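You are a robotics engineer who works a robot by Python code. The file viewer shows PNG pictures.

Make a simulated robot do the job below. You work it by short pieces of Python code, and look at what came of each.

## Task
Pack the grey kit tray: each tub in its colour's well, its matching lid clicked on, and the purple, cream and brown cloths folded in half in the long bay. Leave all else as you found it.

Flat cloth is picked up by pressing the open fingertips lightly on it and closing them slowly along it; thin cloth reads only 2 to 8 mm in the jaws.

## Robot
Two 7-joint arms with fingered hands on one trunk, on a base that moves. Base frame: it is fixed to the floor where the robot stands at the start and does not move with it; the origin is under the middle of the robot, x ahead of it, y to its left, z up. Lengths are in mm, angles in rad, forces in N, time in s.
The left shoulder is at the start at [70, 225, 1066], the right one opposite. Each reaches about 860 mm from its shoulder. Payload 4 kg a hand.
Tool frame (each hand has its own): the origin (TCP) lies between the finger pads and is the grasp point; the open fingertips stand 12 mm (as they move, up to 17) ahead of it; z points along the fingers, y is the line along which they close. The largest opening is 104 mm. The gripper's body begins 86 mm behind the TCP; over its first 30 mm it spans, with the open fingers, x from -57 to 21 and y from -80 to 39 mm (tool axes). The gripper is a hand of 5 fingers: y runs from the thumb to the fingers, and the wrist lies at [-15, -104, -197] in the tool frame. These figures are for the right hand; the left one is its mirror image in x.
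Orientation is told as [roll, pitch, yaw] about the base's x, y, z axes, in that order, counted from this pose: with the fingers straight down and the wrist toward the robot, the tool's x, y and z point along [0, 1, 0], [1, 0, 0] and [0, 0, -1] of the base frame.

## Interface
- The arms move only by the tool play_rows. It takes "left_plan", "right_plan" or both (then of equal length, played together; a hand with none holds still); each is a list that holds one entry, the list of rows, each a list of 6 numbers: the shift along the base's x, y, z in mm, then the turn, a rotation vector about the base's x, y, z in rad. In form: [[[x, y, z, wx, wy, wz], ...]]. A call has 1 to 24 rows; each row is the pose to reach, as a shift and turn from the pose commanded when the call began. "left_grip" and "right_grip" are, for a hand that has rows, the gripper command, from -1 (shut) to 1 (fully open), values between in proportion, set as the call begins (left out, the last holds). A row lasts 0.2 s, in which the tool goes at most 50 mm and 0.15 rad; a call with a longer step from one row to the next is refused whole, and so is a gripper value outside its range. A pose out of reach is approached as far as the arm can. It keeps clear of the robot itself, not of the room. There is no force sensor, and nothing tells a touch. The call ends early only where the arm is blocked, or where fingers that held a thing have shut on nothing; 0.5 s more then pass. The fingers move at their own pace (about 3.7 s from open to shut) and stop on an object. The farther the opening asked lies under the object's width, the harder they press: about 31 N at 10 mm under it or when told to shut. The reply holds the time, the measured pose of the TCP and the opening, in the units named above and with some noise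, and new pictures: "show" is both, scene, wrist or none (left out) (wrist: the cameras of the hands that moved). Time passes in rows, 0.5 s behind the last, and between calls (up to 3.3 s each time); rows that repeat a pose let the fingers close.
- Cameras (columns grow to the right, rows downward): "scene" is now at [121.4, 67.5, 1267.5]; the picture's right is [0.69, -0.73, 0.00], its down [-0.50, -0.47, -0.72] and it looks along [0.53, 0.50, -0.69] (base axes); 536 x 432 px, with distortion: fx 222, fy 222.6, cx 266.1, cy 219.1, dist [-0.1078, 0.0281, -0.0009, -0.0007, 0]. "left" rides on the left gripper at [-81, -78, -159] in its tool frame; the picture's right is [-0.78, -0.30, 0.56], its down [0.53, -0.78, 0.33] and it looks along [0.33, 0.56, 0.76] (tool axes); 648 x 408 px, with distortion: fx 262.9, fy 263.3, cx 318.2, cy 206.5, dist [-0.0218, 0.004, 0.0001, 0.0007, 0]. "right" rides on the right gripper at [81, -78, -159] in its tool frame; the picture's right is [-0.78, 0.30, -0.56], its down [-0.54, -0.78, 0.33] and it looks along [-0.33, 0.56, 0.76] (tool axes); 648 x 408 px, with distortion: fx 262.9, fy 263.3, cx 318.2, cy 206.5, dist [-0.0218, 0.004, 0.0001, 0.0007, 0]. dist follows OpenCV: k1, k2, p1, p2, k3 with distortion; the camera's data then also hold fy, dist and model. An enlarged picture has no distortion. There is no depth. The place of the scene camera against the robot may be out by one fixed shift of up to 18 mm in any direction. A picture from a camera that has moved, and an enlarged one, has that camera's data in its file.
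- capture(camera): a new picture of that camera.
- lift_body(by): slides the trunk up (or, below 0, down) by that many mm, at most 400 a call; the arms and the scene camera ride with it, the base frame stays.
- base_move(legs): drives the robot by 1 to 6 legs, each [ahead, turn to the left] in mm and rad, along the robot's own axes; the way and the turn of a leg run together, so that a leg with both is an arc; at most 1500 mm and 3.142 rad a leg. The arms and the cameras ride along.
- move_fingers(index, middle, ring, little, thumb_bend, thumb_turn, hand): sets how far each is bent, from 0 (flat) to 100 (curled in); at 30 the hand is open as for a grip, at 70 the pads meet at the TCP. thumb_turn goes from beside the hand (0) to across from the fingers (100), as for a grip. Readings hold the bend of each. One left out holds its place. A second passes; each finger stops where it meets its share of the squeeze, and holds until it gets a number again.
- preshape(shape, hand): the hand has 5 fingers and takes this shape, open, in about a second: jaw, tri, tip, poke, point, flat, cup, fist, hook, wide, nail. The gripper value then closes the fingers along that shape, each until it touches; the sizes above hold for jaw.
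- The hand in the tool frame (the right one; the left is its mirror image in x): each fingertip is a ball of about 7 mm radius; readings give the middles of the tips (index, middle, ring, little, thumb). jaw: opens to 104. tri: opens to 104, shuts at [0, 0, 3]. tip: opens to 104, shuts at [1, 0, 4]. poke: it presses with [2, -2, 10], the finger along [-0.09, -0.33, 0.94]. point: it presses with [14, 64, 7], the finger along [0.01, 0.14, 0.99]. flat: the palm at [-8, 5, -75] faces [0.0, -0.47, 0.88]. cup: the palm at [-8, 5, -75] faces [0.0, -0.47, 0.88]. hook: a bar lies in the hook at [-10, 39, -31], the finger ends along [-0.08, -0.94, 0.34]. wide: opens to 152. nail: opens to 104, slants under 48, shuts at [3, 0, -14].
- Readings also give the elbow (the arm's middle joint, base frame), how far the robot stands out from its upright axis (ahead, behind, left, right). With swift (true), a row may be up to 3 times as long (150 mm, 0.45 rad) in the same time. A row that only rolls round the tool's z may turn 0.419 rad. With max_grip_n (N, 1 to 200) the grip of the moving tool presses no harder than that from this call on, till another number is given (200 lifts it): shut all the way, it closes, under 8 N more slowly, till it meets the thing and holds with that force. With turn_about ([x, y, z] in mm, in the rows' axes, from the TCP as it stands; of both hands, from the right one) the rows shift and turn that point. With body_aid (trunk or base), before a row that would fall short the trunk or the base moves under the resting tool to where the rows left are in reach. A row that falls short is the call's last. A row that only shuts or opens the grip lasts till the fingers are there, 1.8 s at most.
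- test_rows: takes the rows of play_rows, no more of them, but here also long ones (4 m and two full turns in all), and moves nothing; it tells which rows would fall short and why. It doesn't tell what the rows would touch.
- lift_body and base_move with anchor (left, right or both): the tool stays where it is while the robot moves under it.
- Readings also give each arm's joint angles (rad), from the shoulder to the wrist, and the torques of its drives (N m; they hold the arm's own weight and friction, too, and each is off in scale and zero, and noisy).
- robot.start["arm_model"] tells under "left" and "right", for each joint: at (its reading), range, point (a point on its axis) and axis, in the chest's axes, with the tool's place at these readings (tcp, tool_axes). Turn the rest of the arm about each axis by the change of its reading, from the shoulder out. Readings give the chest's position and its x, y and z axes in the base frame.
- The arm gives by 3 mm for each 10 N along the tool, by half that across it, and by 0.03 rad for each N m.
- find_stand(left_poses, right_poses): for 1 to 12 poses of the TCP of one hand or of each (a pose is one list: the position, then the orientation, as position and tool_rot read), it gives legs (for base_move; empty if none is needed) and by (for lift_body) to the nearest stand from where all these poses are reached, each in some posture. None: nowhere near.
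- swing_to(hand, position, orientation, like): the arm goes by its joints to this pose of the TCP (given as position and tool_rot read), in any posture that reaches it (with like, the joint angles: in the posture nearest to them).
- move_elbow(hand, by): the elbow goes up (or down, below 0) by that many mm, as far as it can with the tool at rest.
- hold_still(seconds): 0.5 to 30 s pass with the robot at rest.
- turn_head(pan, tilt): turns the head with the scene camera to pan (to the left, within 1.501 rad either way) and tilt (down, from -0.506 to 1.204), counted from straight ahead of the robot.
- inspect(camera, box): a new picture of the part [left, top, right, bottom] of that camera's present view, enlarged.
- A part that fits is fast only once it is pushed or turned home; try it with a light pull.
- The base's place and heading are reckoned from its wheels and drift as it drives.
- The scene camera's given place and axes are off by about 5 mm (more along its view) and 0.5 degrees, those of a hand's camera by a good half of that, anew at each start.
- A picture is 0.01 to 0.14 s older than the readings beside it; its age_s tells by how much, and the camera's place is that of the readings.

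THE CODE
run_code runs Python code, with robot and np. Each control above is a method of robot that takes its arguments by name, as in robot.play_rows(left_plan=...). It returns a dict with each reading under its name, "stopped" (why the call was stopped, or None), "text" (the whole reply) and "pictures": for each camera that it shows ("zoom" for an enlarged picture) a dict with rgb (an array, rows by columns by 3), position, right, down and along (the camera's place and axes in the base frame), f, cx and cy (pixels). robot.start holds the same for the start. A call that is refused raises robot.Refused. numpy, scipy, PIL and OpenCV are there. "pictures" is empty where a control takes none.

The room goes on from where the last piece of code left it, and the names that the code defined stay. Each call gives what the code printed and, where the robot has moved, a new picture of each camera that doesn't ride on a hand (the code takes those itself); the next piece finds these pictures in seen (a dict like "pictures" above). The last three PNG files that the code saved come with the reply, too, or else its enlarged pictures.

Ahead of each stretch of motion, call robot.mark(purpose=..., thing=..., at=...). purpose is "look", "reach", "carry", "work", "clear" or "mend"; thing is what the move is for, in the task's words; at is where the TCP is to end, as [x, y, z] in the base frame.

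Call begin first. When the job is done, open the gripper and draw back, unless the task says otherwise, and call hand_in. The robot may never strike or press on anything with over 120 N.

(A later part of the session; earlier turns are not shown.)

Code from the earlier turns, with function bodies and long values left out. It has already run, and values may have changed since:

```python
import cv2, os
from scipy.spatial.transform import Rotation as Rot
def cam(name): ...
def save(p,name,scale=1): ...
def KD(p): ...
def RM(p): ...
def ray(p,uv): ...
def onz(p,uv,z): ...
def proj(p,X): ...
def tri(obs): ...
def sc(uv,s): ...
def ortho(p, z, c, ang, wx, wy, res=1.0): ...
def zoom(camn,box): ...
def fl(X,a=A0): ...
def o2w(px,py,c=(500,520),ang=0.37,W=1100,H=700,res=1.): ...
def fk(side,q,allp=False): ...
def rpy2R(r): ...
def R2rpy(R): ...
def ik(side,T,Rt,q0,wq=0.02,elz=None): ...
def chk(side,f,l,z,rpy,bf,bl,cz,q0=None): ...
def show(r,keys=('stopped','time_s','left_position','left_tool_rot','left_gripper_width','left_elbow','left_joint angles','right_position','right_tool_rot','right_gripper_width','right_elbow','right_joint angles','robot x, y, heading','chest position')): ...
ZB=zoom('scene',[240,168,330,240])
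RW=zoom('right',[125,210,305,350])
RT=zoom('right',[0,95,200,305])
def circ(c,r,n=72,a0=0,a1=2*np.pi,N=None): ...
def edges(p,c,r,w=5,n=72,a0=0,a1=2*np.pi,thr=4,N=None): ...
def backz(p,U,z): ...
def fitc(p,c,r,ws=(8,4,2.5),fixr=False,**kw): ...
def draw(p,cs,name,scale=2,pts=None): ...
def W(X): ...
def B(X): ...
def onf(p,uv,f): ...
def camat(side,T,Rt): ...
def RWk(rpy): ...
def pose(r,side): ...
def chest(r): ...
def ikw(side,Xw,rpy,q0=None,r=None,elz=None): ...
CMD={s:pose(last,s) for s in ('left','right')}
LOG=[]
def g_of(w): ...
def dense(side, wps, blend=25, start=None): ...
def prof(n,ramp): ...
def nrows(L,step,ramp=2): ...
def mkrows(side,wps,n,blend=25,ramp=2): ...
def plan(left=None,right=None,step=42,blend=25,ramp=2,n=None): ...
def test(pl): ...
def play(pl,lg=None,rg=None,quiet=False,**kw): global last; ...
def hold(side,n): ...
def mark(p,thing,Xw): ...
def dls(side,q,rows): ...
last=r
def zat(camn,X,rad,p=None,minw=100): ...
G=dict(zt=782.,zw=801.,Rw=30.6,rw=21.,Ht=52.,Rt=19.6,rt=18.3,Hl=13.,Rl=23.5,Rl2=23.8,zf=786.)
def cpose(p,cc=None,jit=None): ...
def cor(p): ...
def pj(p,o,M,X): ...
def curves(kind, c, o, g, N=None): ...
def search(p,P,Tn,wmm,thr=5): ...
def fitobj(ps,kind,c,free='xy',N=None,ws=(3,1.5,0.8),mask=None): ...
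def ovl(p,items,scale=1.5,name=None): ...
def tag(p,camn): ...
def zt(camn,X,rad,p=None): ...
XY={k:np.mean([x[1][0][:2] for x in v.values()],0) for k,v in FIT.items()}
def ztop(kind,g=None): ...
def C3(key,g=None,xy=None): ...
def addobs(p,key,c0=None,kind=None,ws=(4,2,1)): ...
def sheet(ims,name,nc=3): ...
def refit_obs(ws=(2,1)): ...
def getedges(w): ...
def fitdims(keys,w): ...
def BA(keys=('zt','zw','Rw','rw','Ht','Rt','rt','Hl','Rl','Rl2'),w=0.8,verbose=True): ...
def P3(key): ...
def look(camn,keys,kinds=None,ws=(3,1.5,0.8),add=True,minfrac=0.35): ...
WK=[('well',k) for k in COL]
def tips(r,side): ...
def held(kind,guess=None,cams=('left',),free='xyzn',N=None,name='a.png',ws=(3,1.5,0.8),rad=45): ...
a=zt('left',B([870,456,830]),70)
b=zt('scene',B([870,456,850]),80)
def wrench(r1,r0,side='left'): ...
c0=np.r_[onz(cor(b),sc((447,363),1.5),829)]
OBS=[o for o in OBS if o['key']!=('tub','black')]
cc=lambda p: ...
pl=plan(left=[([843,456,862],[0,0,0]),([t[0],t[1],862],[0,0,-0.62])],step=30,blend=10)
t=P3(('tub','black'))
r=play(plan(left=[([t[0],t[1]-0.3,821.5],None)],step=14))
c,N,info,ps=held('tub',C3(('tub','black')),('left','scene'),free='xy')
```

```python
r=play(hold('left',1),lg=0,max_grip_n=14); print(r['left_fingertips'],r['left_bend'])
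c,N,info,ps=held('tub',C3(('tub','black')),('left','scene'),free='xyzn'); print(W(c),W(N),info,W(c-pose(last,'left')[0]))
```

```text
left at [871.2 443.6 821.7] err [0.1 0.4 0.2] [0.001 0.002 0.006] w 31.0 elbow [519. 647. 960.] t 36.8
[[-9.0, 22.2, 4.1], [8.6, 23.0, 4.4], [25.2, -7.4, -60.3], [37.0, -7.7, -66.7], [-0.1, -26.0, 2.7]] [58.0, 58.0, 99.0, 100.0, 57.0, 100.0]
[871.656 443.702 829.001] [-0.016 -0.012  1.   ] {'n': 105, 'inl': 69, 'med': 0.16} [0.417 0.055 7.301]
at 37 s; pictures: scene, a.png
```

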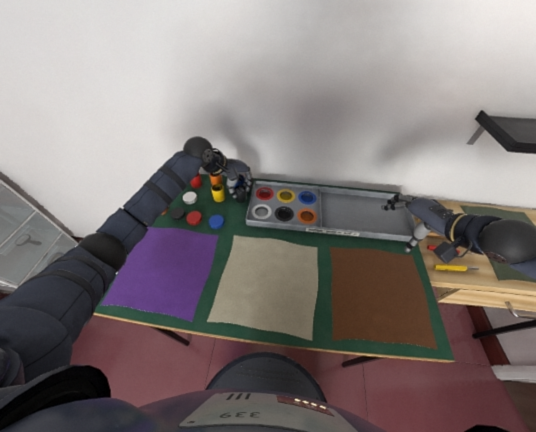

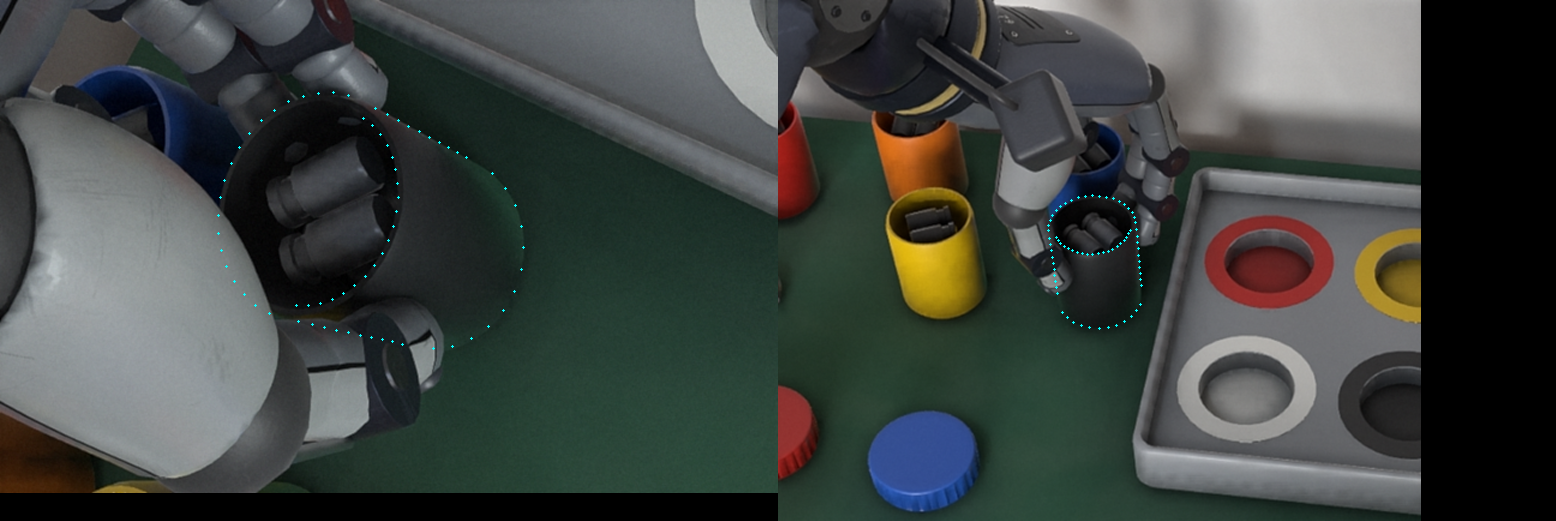

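```python
def inhand(c,N):
    T,R=pose(last,'left'); return R.T@(c-T),R.T@N
def outhand(h):
    T,R=pose(last,'left'); return T+R@h[0],R@h[1]
HH=inhand(c,np.array([0,0,1.]))
def tcp_for(h,Xw,rpy): return np.array(Xw,float)-W(RWk(rpy)@h[0])
w_=P3(('well','black')); rpy=[0,0,-0.35]
X=tcp_for(HH,[w_[0],w_[1],G['zw']+G['Ht']+6],rpy); now=W(CMD['left'][0])
mark('carry','black tub',X-[0,0,17])
pl=plan(left=[([now[0],now[1],875],None),([X[0],X[1],875],rpy),(X,rpy)],step=30,blend=[30,22]); print(len(pl['left']))
r=play(pl); print(r['left_fingertips'])
g_,N_=outhand(HH)
c,N,info,ps=held('tub',g_,('left','scene','right'),free='xyzn',N=N_); print(W(c),W(N),info,'slip',W(c-g_),'bottom-well',W(c-N*G['Ht'])-w_)
for p in ps:
    c1,_,i1=fitobj([p],'tub',c,N=N,ws=(1.5,.8)); c2,_,i2=fitobj([p],'ring',C3(('well','black')),ws=(2,.8)); print(p['cam'],W(c1-c).round(1),i1,'well',W(c2-C3(('well','black'))).round(1),i2)
```

```text
10
left at [812.5 292.3 842. ] err [-0.2 -0.1 -0.6] [ 0.001  0.004 -0.   ] w 32.0 elbow [533. 567. 936.] t 39.3
[[-9.2, 21.7, 2.4], [9.1, 23.0, 3.8], [24.5, -3.6, -66.2], [36.3, -4.4, -70.5], [-1.1, -26.3, 3.2]]
[812.569 292.971 849.428] [0.001 0.019 1.   ] {'n': 168, 'inl': 103, 'med': 0.24} slip [-0.329  0.466  0.128] bottom-well [-0.513 -0.545  5.546]
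left [ 0.1 -0.1  0. ] {'n': 54, 'inl': 39, 'med': 0.15} well [0.5 0.3 0. ] {'n': 36, 'inl': 29, 'med': 0.05}
scene [-0.2 -0.1  0. ] {'n': 53, 'inl': 28, 'med': 0.29} well [-0.4  0.2  0. ] {'n': 41, 'inl': 36, 'med': 0.04}
right [-0.1  0.1  0. ] {'n': 62, 'inl': 39, 'med': 0.21} well [-0.1 -0.2  0. ] {'n': 25, 'inl': 25, 'med': 0.07}
at 39 s; pictures: scene, a.png
```

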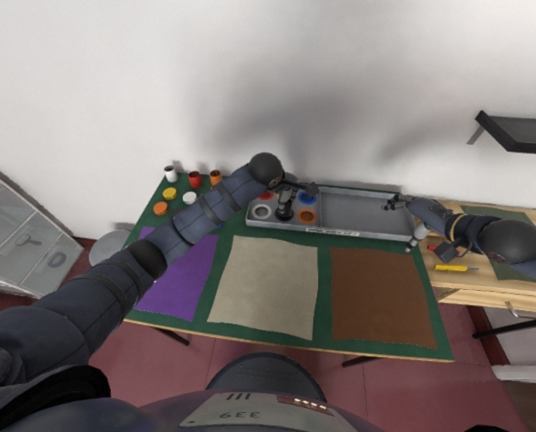

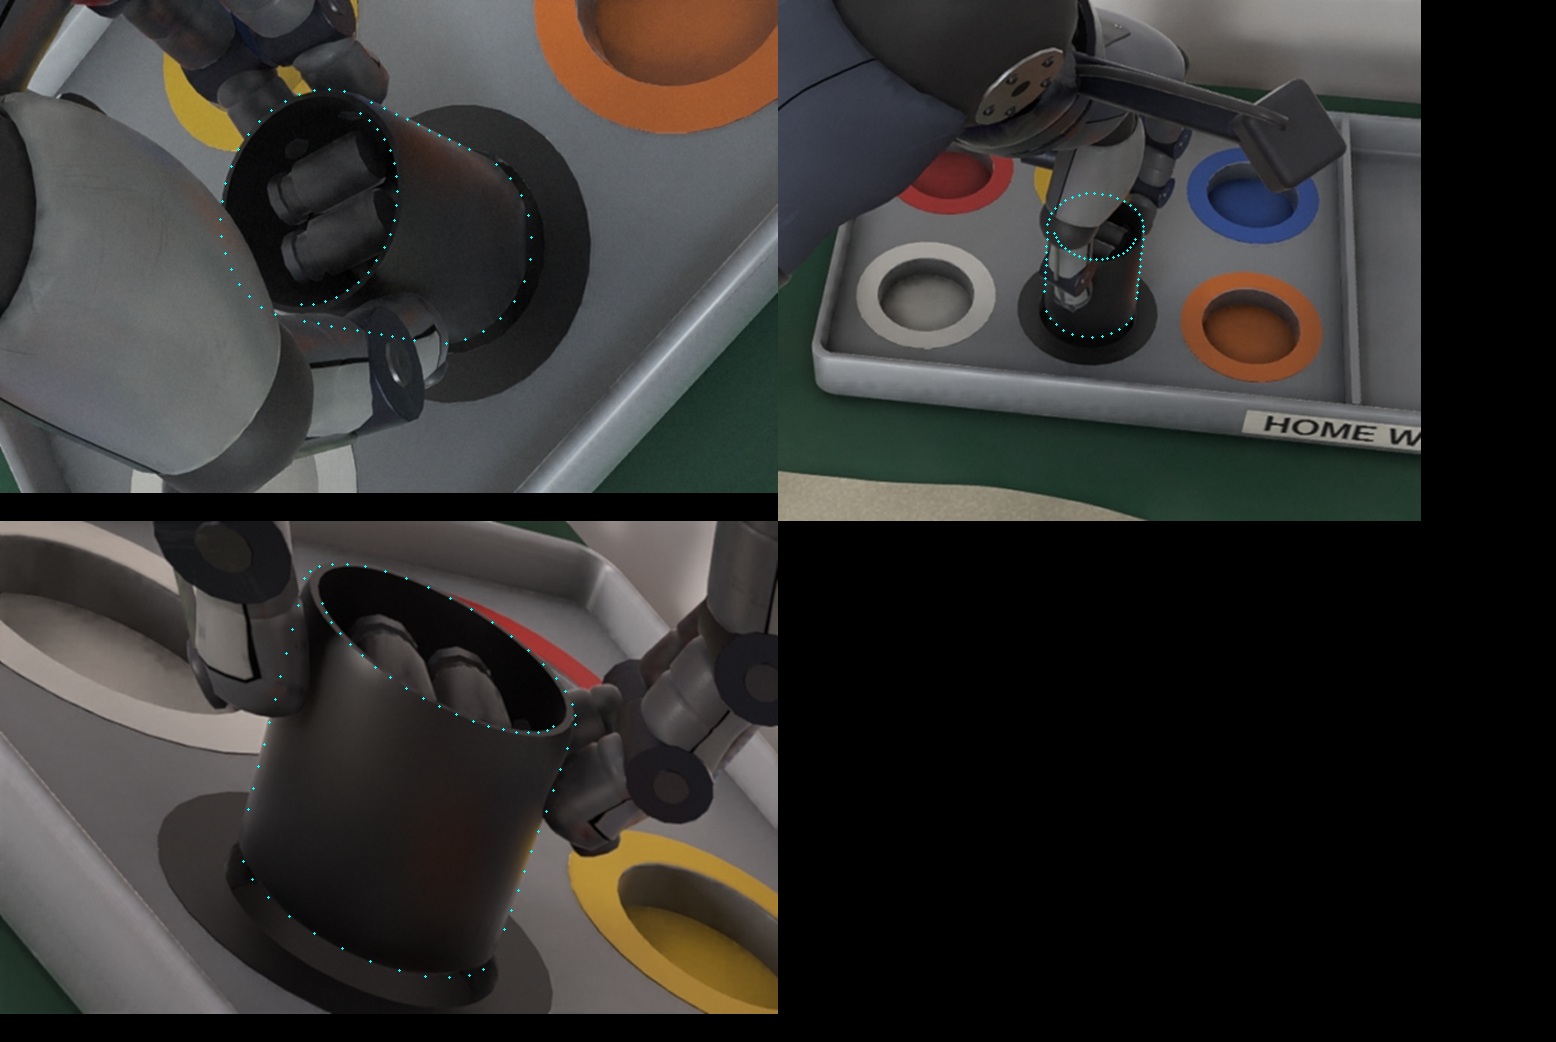

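```python
G['zf']=G['zw']-11.25
d=w_-W(c-N*G['Ht']); now=W(CMD['left'][0]); HH=inhand(c,N)
mark('carry','black tub',now+[d[0],d[1],d[2]-11.25])
r=play(plan(left=[(now+[d[0],d[1],-3],None),(now+[d[0],d[1],d[2]-11.25],None)],step=6,blend=2,ramp=1))
g_,N_=outhand(HH)
c,N,info,ps=held('tubw',g_,('left','scene','right'),free='xyzn',N=N_); print(W(c),W(N),info,'slip',W(c-g_),'bottom-well',W(c-N*G['Ht'])-w_)
```

```text
left at [813.1 293.2 826.2] err [-0.1  0.2  0.4] [ 0.001  0.002 -0.   ] w 32.0 elbow [528. 568. 931.] t 40.4
[812.591 293.475 834.044] [0.027 0.01  1.   ] {'n': 132, 'inl': 86, 'med': 0.25} slip [-0.518 -0.357  0.416] bottom-well [-1.761  0.361 -9.827]
at 40 s; pictures: scene, a.png
```

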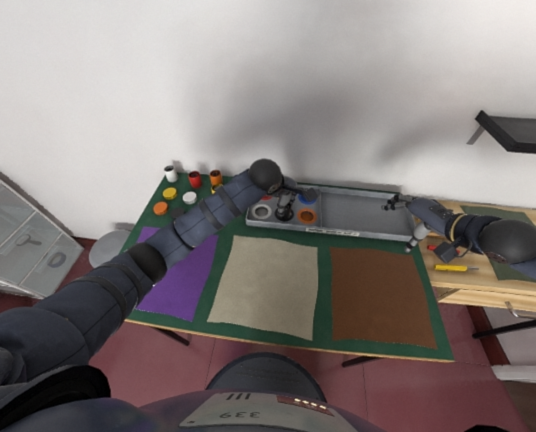

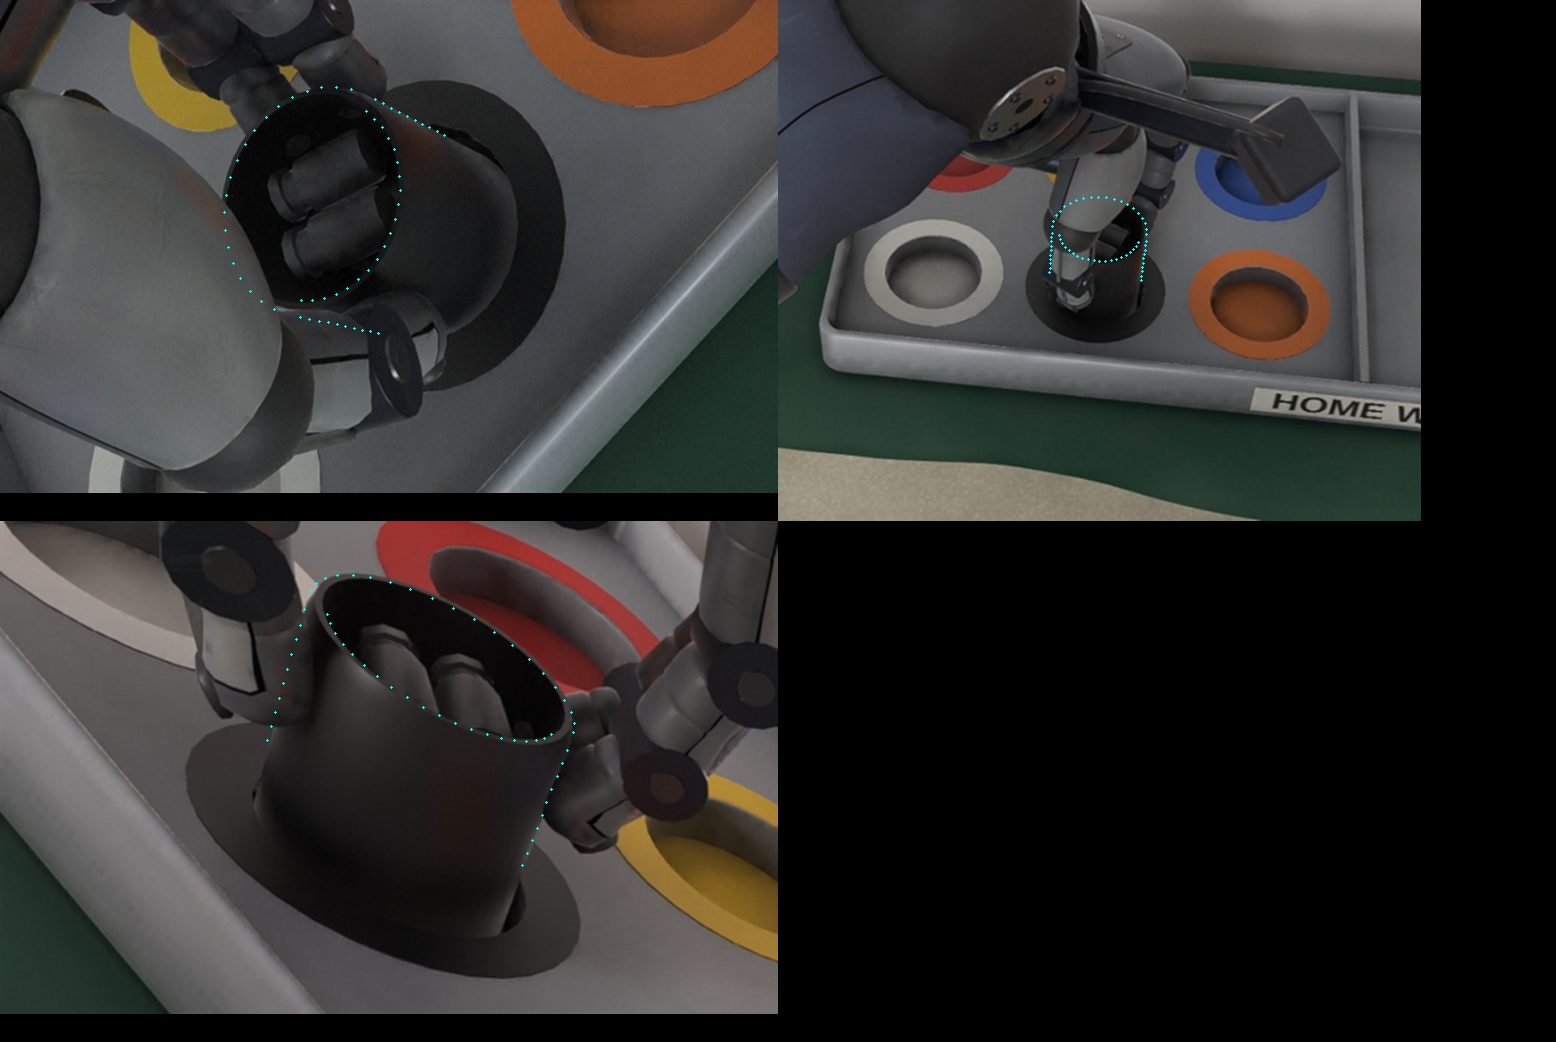

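```python
T,R=pose(last,'left')
p=zt('right',T+R@[0,20,-20],70); pc=cor(p)
im=cv2.resize(p['rgb'],None,fx=1.5,fy=1.5,interpolation=cv2.INTER_CUBIC)
for x_,col in ((-9,(0,255,255)),(9,(255,0,255))):
    for y_ in (40,50,60):
        U=proj(pc,[T+R@[x_,y_,z_] for z_ in range(-70,11,10)])*1.5
        for u in U: cv2.circle(im,(int(u[0]),int(u[1])),2,col,-1)
save(im,'a.png')
```

```text
at 40 s; pictures: a.png
```

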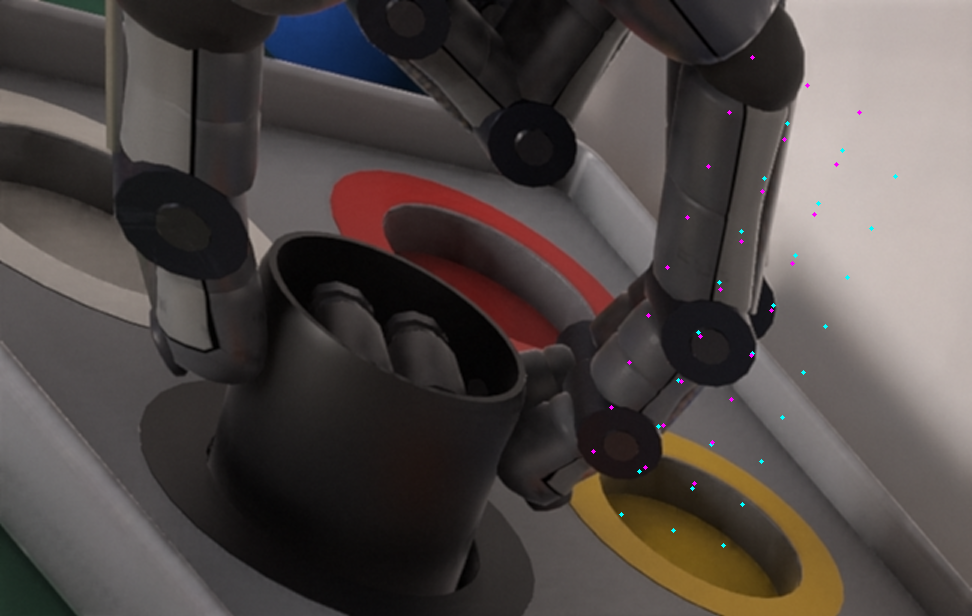

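```python
G.update(Rs=20.1,Rb=20.0,Rt=19.2)
_curves0=curves
def curves(kind,c,o,g,N=None):
    if kind not in('tub','tubw'): return _curves0(kind,c,o,g,N)
    ez=np.array([0,0,1.]) if N is None else N/np.linalg.norm(N)
    d=o-c; dh=d-ez*(d@ez); D=np.linalg.norm(dh); e1=dh/D; e2=np.cross(ez,e1); pi=np.pi
    def arc(r,h,a0,a1,n):
        t=np.linspace(a0,a1,n)[:,None]; return c-ez*h+r*(np.cos(t)*e1+np.sin(t)*e2), -np.sin(t)*e1+np.cos(t)*e2
    def side(r,h0,h1,n):
        a=np.arccos(min(r/D,0.99)); h=np.linspace(h0,h1,n)[:,None]
        return [(c-ez*h+r*(np.cos(a)*e1+s*np.sin(a)*e2),np.tile(ez,(n,1))) for s in (1,-1)]
    L=[arc(g['Rt'],0,1.8,2*pi-1.8,20),arc(g['rt'],0,-1.3,1.3,20)]
    L+=[arc(g['Rb'],g['Ht'],-1.2,1.2,12)]+side(g['Rs'],10,g['Ht']-6,10) if kind=='tub' else side(g['Rs'],10,32,10)
    return np.concatenate([a for a,b in L]),np.concatenate([b for a,b in L])
refit_obs((1.5,.8))
KEYS=('zt','zw','Rw','rw','Ht','Rt','rt','Rs','Rb','Hl','Rl','Rl2')
BA(KEYS,w=1.2,verbose=False); BA(KEYS,verbose=False); print({k:round(v,2) for k,v in G.items()})
ZG=821.5
def release(thing,w=52):
    mark('clear',thing,W(CMD['left'][0])+[0,0,35]); play(hold('left',1),lg=w,quiet=True)
def reach_tub(col,yaw,zc=868):
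    t=P3(('tub',col)); now=W(CMD['left'][0]); rpy=[0,0,yaw]
    mark('reach',col+' tub',[t[0],t[1],ZG])
    pl=plan(left=[([now[0],now[1],zc],None),([t[0],t[1],zc],rpy),([t[0],t[1],ZG],rpy)],step=32,blend=[18,16],ramp=3)
    tr=robot.test_rows(left_plan=[pl['left'].tolist()]); assert 'every row' in tr['text'],tr['text']
    r=play(pl); print(r['left_joint angles'])
    c,N,info,ps=held('tub',C3(('tub',col)),('left','scene'),free='xy'); off=W(c-pose(last,'left')[0]); print('tub-tcp',off.round(1),info)
    return c,off,info
release('black tub')
c,N,info,ps=held('tubw',np.r_[C3(('well','black'))[:2],833],('left','scene','right'),free='xyz'); print('black in well',W(c),info)
c,N,info,ps=held('tub',C3(('tub','yellow')),('scene',),free='xy',name='b.png'); print('yellow',W(c-C3(('tub','yellow'))),info)
```

```text
{'zt': 781.02, 'zw': 796.33, 'Rw': 30.96, 'rw': 21.44, 'Ht': 48.68, 'Rt': 19.2, 'rt': 17.7, 'Hl': 11.62, 'Rl': 23.06, 'Rl2': 23.42, 'zf': 784.98, 'Rs': 20.12, 'Rb': 19.26}
black in well [813.411 293.391 833.995] {'n': 146, 'inl': 98, 'med': 0.15}
yellow [0.208 0.35  0.   ] {'n': 32, 'inl': 27, 'med': 0.09}
at 42 s; pictures: scene, a.png, b.png
```

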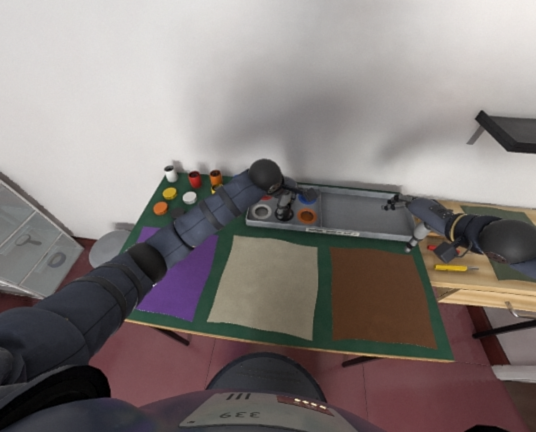

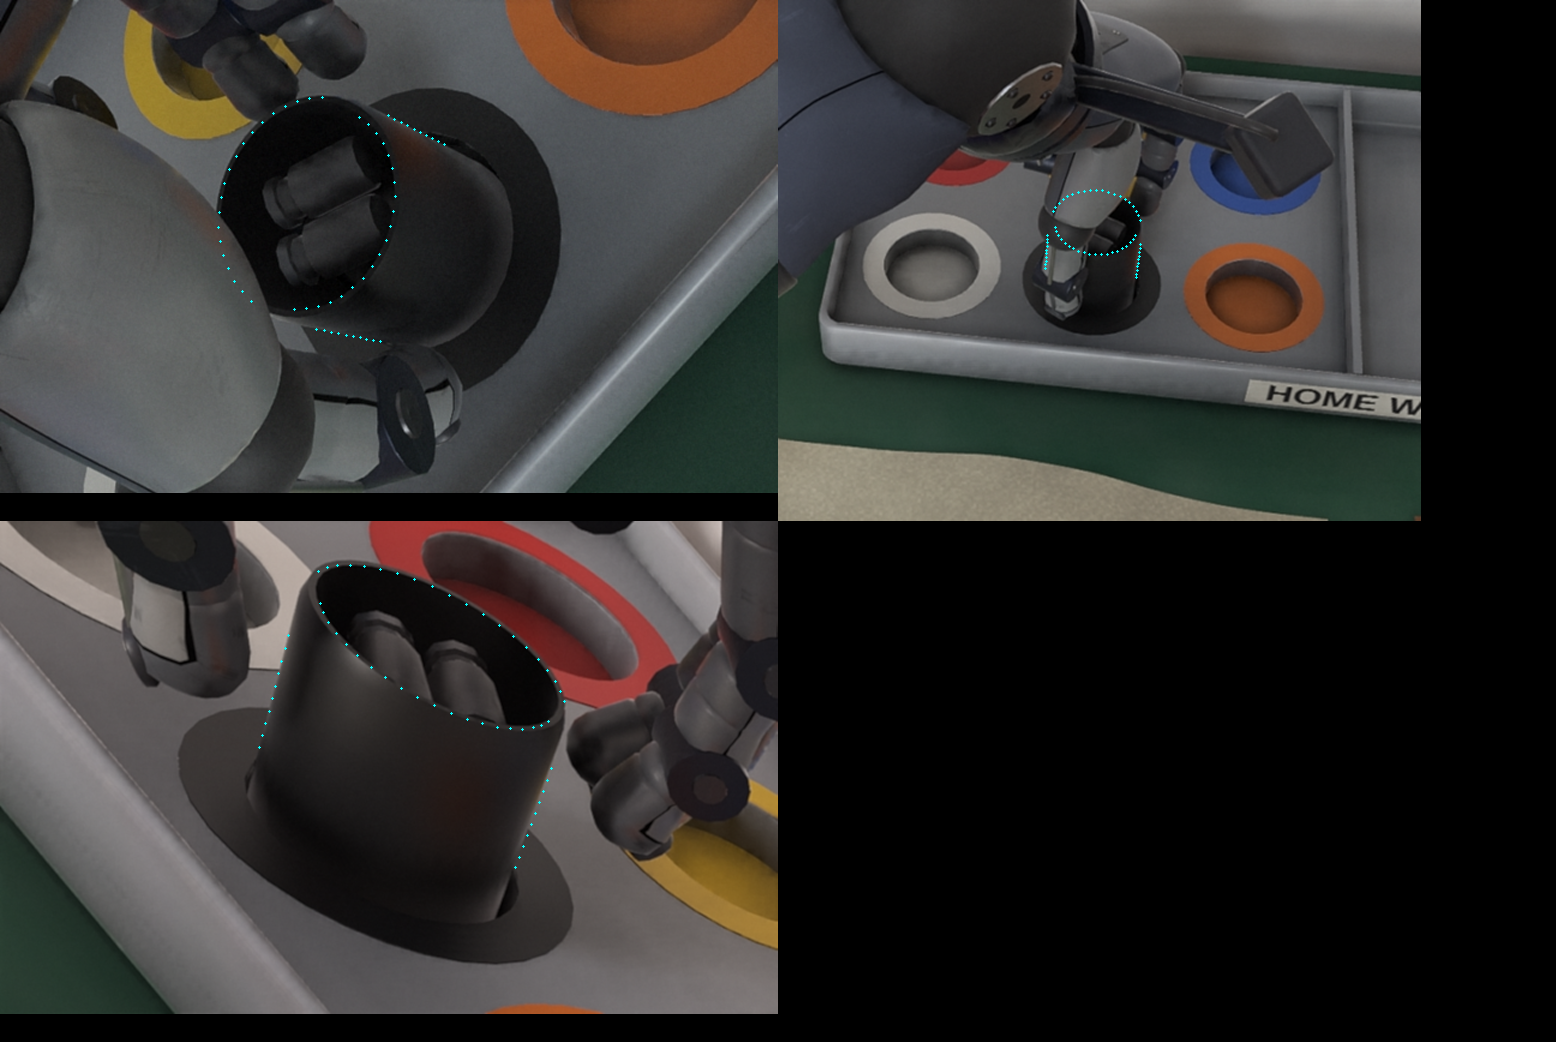

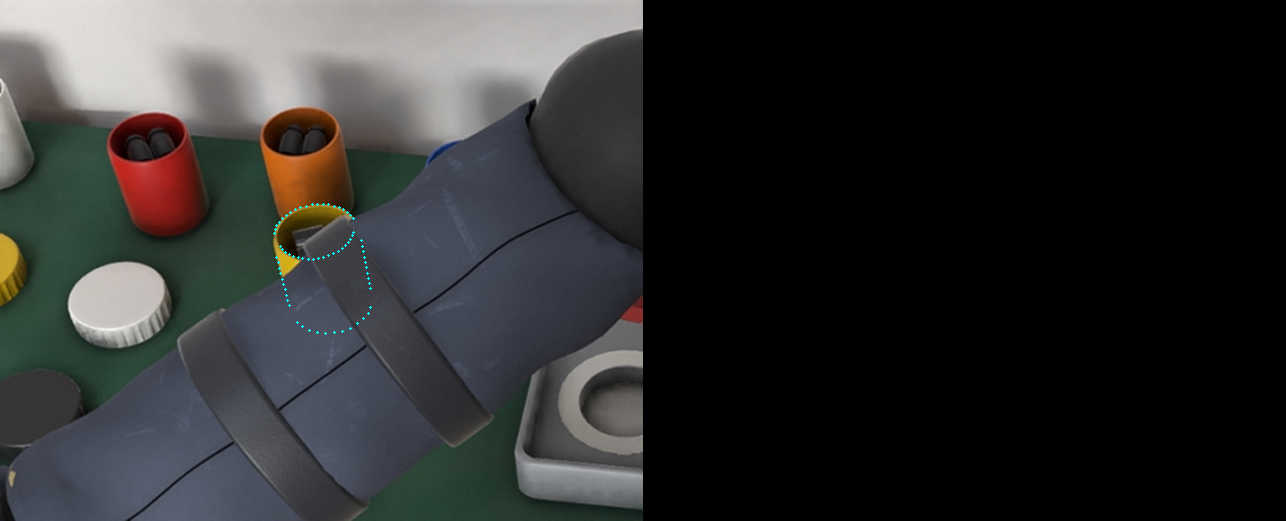

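```python
INW={'black':c0}; INW['black']=np.r_[B([813.4,293.4,834])]
G['zf']=834-G['Ht']
def grip_tub(c):
    r=play(hold('left',1),lg=0,max_grip_n=14,quiet=True); assert 26<r['left_gripper_width']<38,r['left_gripper_width']
    c,N,info,ps=held('tub',c,('left',),free='xy'); print('gripped',r['left_gripper_width'],W(c-pose(last,'left')[0]).round(1),info)
    return inhand(c,np.array([0,0,1.]))
def carry_tub(col,h,yaw=-0.3,zc=893,via=None,step=32):
    w_=P3(('well',col)); rpy=[0,0,yaw]; now=W(CMD['left'][0])
    X=tcp_for(h,[w_[0],w_[1],G['zw']+G['Ht']+6],rpy)
    mark('carry',col+' tub',X-[0,0,17])
    wp=[([now[0],now[1],zc],None)]+(via or [])+[([X[0],X[1],zc],rpy),(X,rpy)]
    pl=plan(left=wp,step=step,blend=[24]+[40]*len(via or [])+[16],ramp=3)
    tr=robot.test_rows(left_plan=[pl['left'].tolist()]); assert 'every row' in tr['text'],tr['text']
    r=play(pl); g_,N_=outhand(h)
    c,N,info,ps=held('tub',g_,('left','scene','right'),free='xyzn',N=N_)
    rings=[W(fitobj([p],'ring',C3(('well',col)),ws=(2,.8))[0]-C3(('well',col))).round(1) for p in ps]
    d=w_-W(c-N*G['Ht']); print('axis',W(N),info,'slip',W(c-g_).round(1),'to go',d.round(1),'ring offs',rings)
    return c,N,d
def insert_tub(col,c,N,d):
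    now=W(CMD['left'][0]); h=inhand(c,N); dz=834.0-c[2]
    mark('carry',col+' tub',now+[d[0],d[1],dz])
    r=play(plan(left=[(now+[d[0],d[1],-3],None),(now+[d[0],d[1],dz],None)],step=6,blend=2,ramp=1))
    g_,N_=outhand(h); c,N,info,ps=held('tubw',g_,('left','scene','right'),free='xyzn',N=N_,name='b.png')
    print('in well: top',W(c).round(1),W(N),info); return c,N
c,off,info=reach_tub('yellow',-0.28,zc=874)
if np.hypot(*off[:2])<2.5 and abs(off[2]-8)<2.5 and info['inl']>40:
    HH=grip_tub(c); c,N,d=carry_tub('yellow',HH,zc=885)
```

```text
left at [868.4 519.8 821.5] err [0.3 1.  0. ] [-0.002  0.001  0.001] w 51.5 elbow [491. 680. 954.] t 45.3
[0.745, 0.572, -0.618, 1.456, 0.73, -1.187, 0.171]
tub-tcp [-0.4 -1.2  8.2] {'n': 134, 'inl': 93, 'med': 0.16}
gripped 30.4 [-0.7 -0.8  8.5] {'n': 59, 'inl': 38, 'med': 0.2}
left at [894.1 294.  842.6] err [0.  0.3 0.1] [-0.002 -0.001  0.005] w 30.4 elbow [564. 532. 971.] t 49.8
axis [ 0.001 -0.001  1.   ] {'n': 185, 'inl': 140, 'med': 0.12} slip [-0.3 -0.2  0.7] to go [ 0.4 -0.2 -6.7] ring offs [array([0.2, 0. , 0. ]), array([-0.1, -0. ,  0. ]), array([-0.3, -0.4,  0. ])]
at 50 s; pictures: scene, a.png
```

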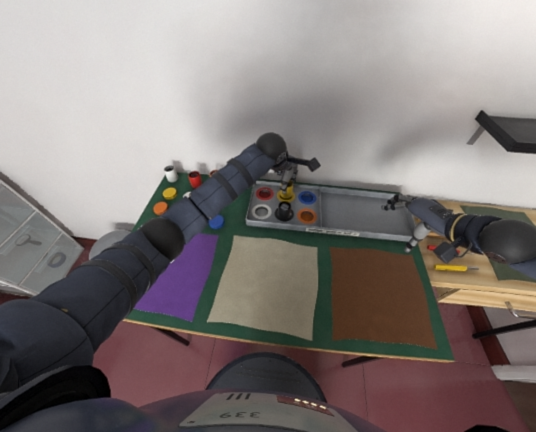

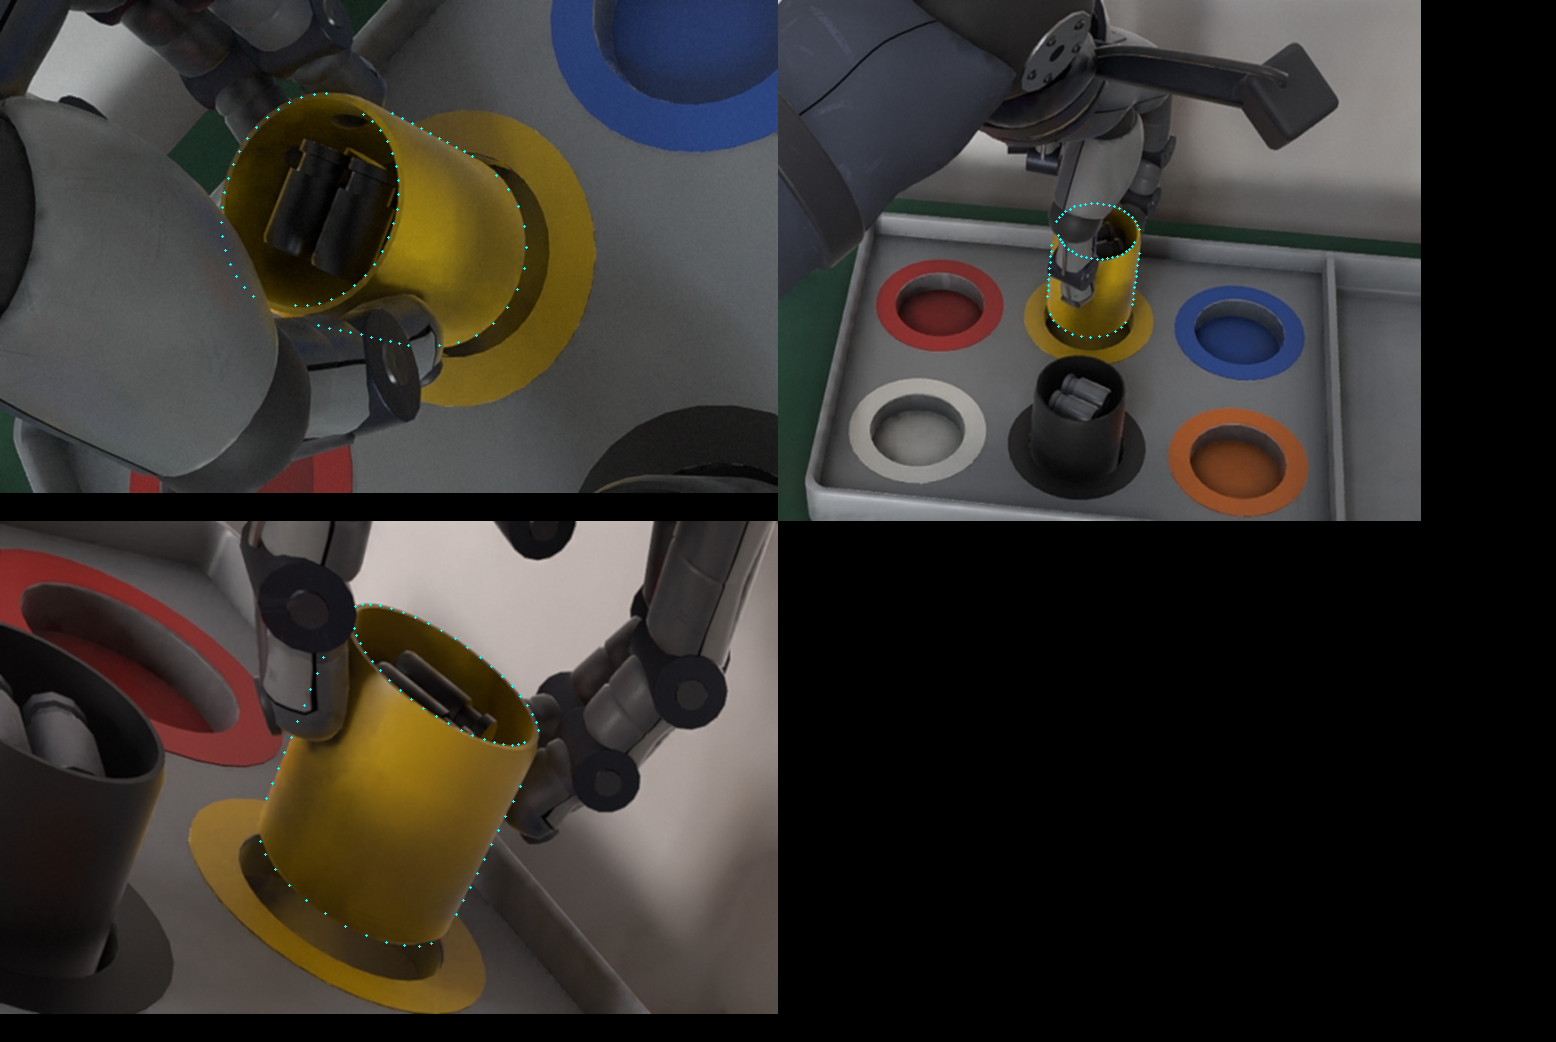

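```python
def finish_tub(col,c,N,d):
    assert np.hypot(*d[:2])<3 and N[2]>0.998
    c,N=insert_tub(col,c,N,d); assert c[2]<835.6 and N[2]>0.998
    release(col+' tub')
    c,N,info,ps=held('tubw',c,('left','scene','right'),free='xyz',name='b.png'); print(col,'in well',W(c).round(1),info); INW[col]=c
def check(key,cams=('scene',)):
    ps=[zt(cn,C3(key)-[0,0,15],45) for cn in cams]; c,N,info=fitobj(ps,key[0],C3(key),ws=(3,1.5,.8)); print('check',key,W(c-C3(key)).round(1),info); return c,info
def fetch_tub(col,yaw,pyaw=-0.3,zc=888,via=None):
    c,off,info=reach_tub(col,yaw,zc=874)
    assert np.hypot(*off[:2])<2.5 and abs(off[2]-8)<2.5 and info['inl']>35
    h=grip_tub(c); return carry_tub(col,h,yaw=pyaw,zc=zc,via=via)
finish_tub('yellow',c,N,d)
check(('tub','blue'))
c,N,d=fetch_tub('blue',-0.1,zc=892)
```

```text
left at [894.8 294.  825.4] err [0.3 0.6 0.6] [-0.003 -0.002  0.005] w 30.0 elbow [560. 530. 965.] t 50.9
in well: top [893.8 293.1 834.6] [0.014 0.007 1.   ] {'n': 144, 'inl': 110, 'med': 0.11}
yellow in well [893.9 292.8 834.6] {'n': 155, 'inl': 107, 'med': 0.21}
check ('tub', 'blue') [0.1 0.7 0. ] {'n': 8, 'inl': 5, 'med': 0.12}
left at [922.7 459.4 820.8] err [-0.7  0.5 -0.7] [ 0.002  0.003 -0.005] w 52.1 elbow [542. 612. 965.] t 55.4
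[0.894, 0.347, -0.707, 1.21, 0.518, -1.19, 0.386]
tub-tcp [ 0.8 -0.7  8.9] {'n': 127, 'inl': 90, 'med': 0.15}
gripped 30.7 [-0.2 -0.3  8.7] {'n': 56, 'inl': 37, 'med': 0.18}
left at [894.  221.2 841.7] err [ 0.2  0.  -0.6] [-0.001  0.004  0.003] w 30.4 elbow [ 584.  487. 1004.] t 60.1
axis [-0.01   0.005  1.   ] {'n': 175, 'inl': 112, 'med': 0.21} slip [-0.1  0.6  0.4] to go [-0.6 -0.4 -5.8] ring offs [array([ 0.2, -0.4,  0. ]), array([-0.5,  0.1,  0. ]), array([-0. , -0.1,  0. ])]
at 60 s; pictures: scene, b.png, a.png
```

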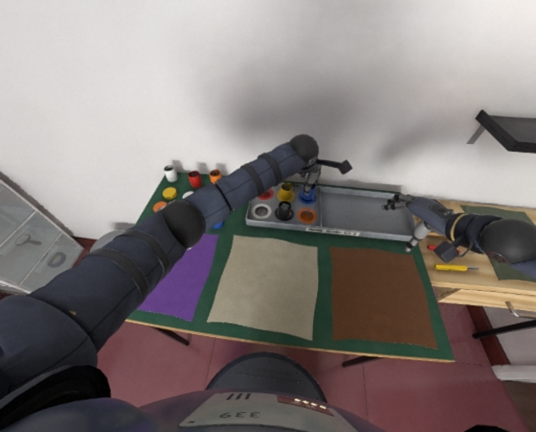

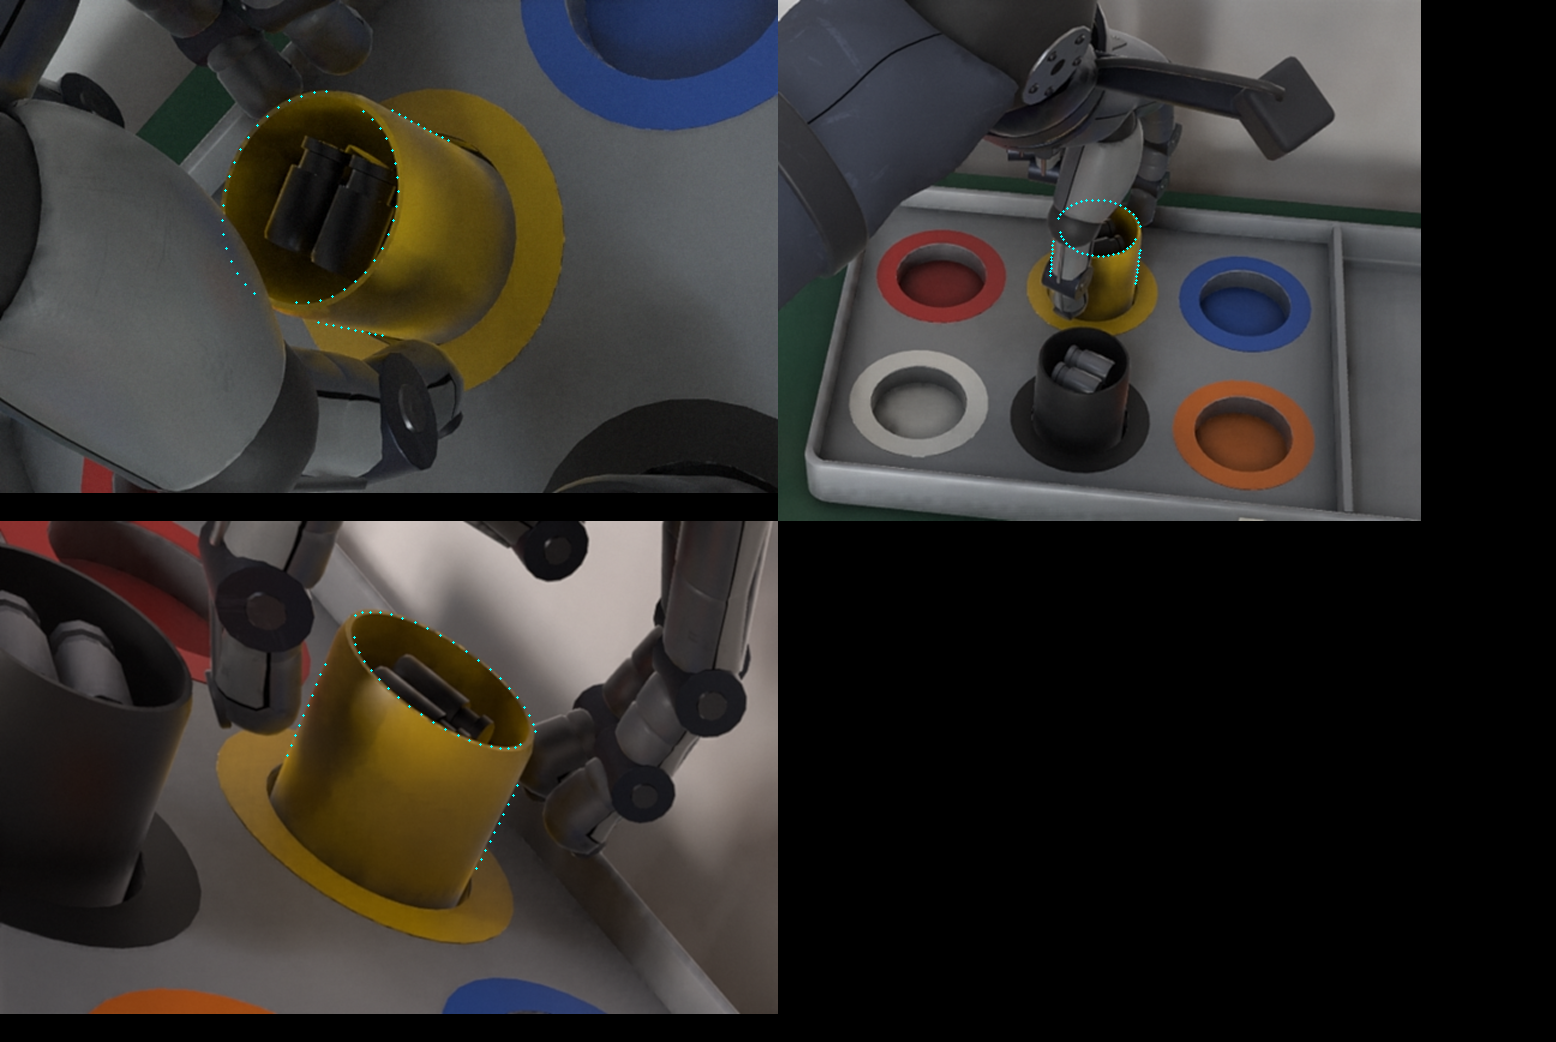

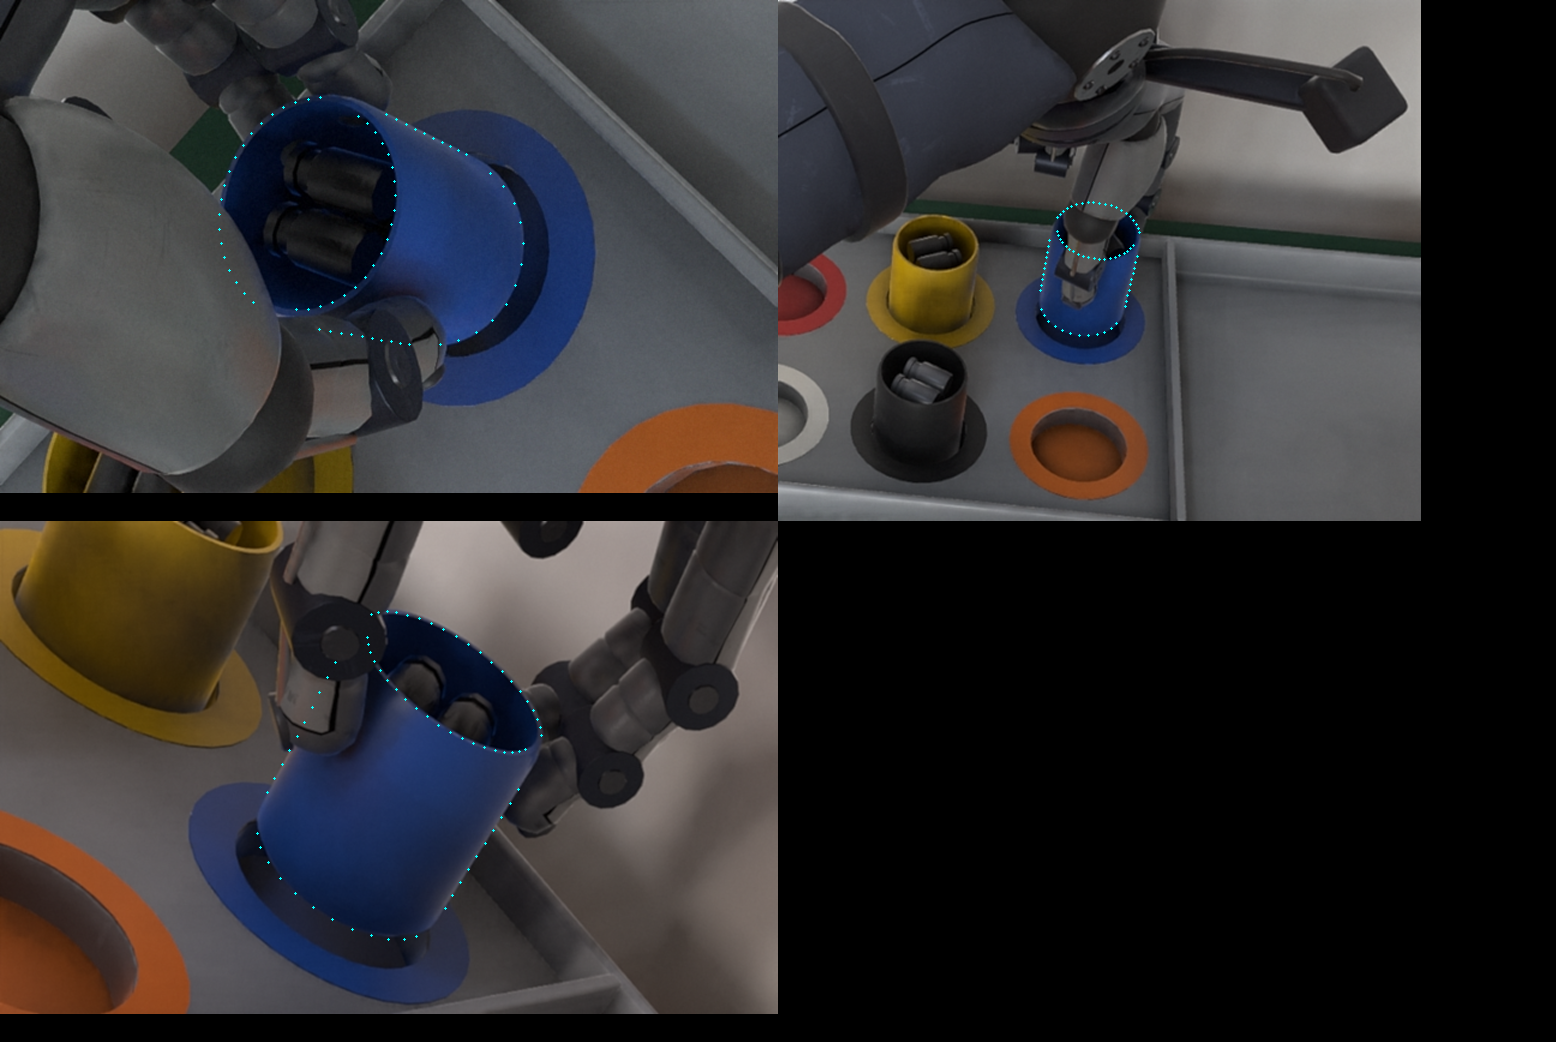

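```python
SPH=np.array([[-9,33,4,7],[-9,42,-7,8],[-9,47,-28,9],[-9,36,-72,12],[9,33,4,7],[9,45,-8,8],[9,56,-32,9],[9,36,-80,12],[25,15,-40,9],[38,10,-48,9],[50,31,-90,9],[-16,31,-90,9],[0,-34,3,7],[0,-38,-15,9],[-88,-88,-172,30]],float)
def maxf(pl):
    out=0
    for row in pl['left']:
        T=CMD['left'][0]+row[:3];R=Rot.from_rotvec(row[3:]).as_matrix()@CMD['left'][1]
        out=max(out,(W(T+SPH[:,:3]@R.T)[:,0]+SPH[:,3]).max())
    return out
_plan0=plan
def plan(*a,**k):
    pl=_plan0(*a,**k)
    if 'left' in pl and WALLCHK:
        m=maxf(pl); assert m<994,('wall',m)
    return pl
WALLCHK=True
finish_tub('blue',c,N,d)
check(('tub','orange'))
c,N,d=fetch_tub('orange',0.7,zc=892)
```

```text
left at [893.7 221.1 825.5] err [ 0.5  0.4 -0. ] [-0.001  0.004  0.003] w 30.4 elbow [580. 486. 997.] t 61.1
in well: top [893.2 221.4 834.6] [0.011 0.01  1.   ] {'n': 134, 'inl': 99, 'med': 0.1}
blue in well [893.4 221.4 834.5] {'n': 153, 'inl': 115, 'med': 0.15}
check ('tub', 'orange') [-0.1 -0.1  0. ] {'n': 66, 'inl': 49, 'med': 0.13}
left at [936.8 546.  821.3] err [-0.3  0.5 -0.2] [0.    0.    0.001] w 51.5 elbow [561. 609. 993.] t 66.6
[1.007, 0.346, -0.834, 1.047, 0.269, -1.421, 1.15]
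tub-tcp [ 0.5 -0.7  8.4] {'n': 129, 'inl': 92, 'med': 0.19}
gripped 31.7 [ 0.7 -0.4  8.3] {'n': 63, 'inl': 39, 'med': 0.22}
left at [814.1 221.8 842. ] err [ 0.5  0.4 -0.7] [-0.002 -0.001  0.003] w 30.4 elbow [563. 527. 968.] t 72.2
axis [ 0.005 -0.     1.   ] {'n': 186, 'inl': 124, 'med': 0.14} slip [ 0.1 -0.2  0.3] to go [-0.3 -0.2 -5.6] ring offs [array([ 0.5, -0. ,  0. ]), array([-0.1,  0.1,  0. ]), array([-0.2, -0.3,  0. ])]
at 72 s; pictures: scene, b.png, a.png
```

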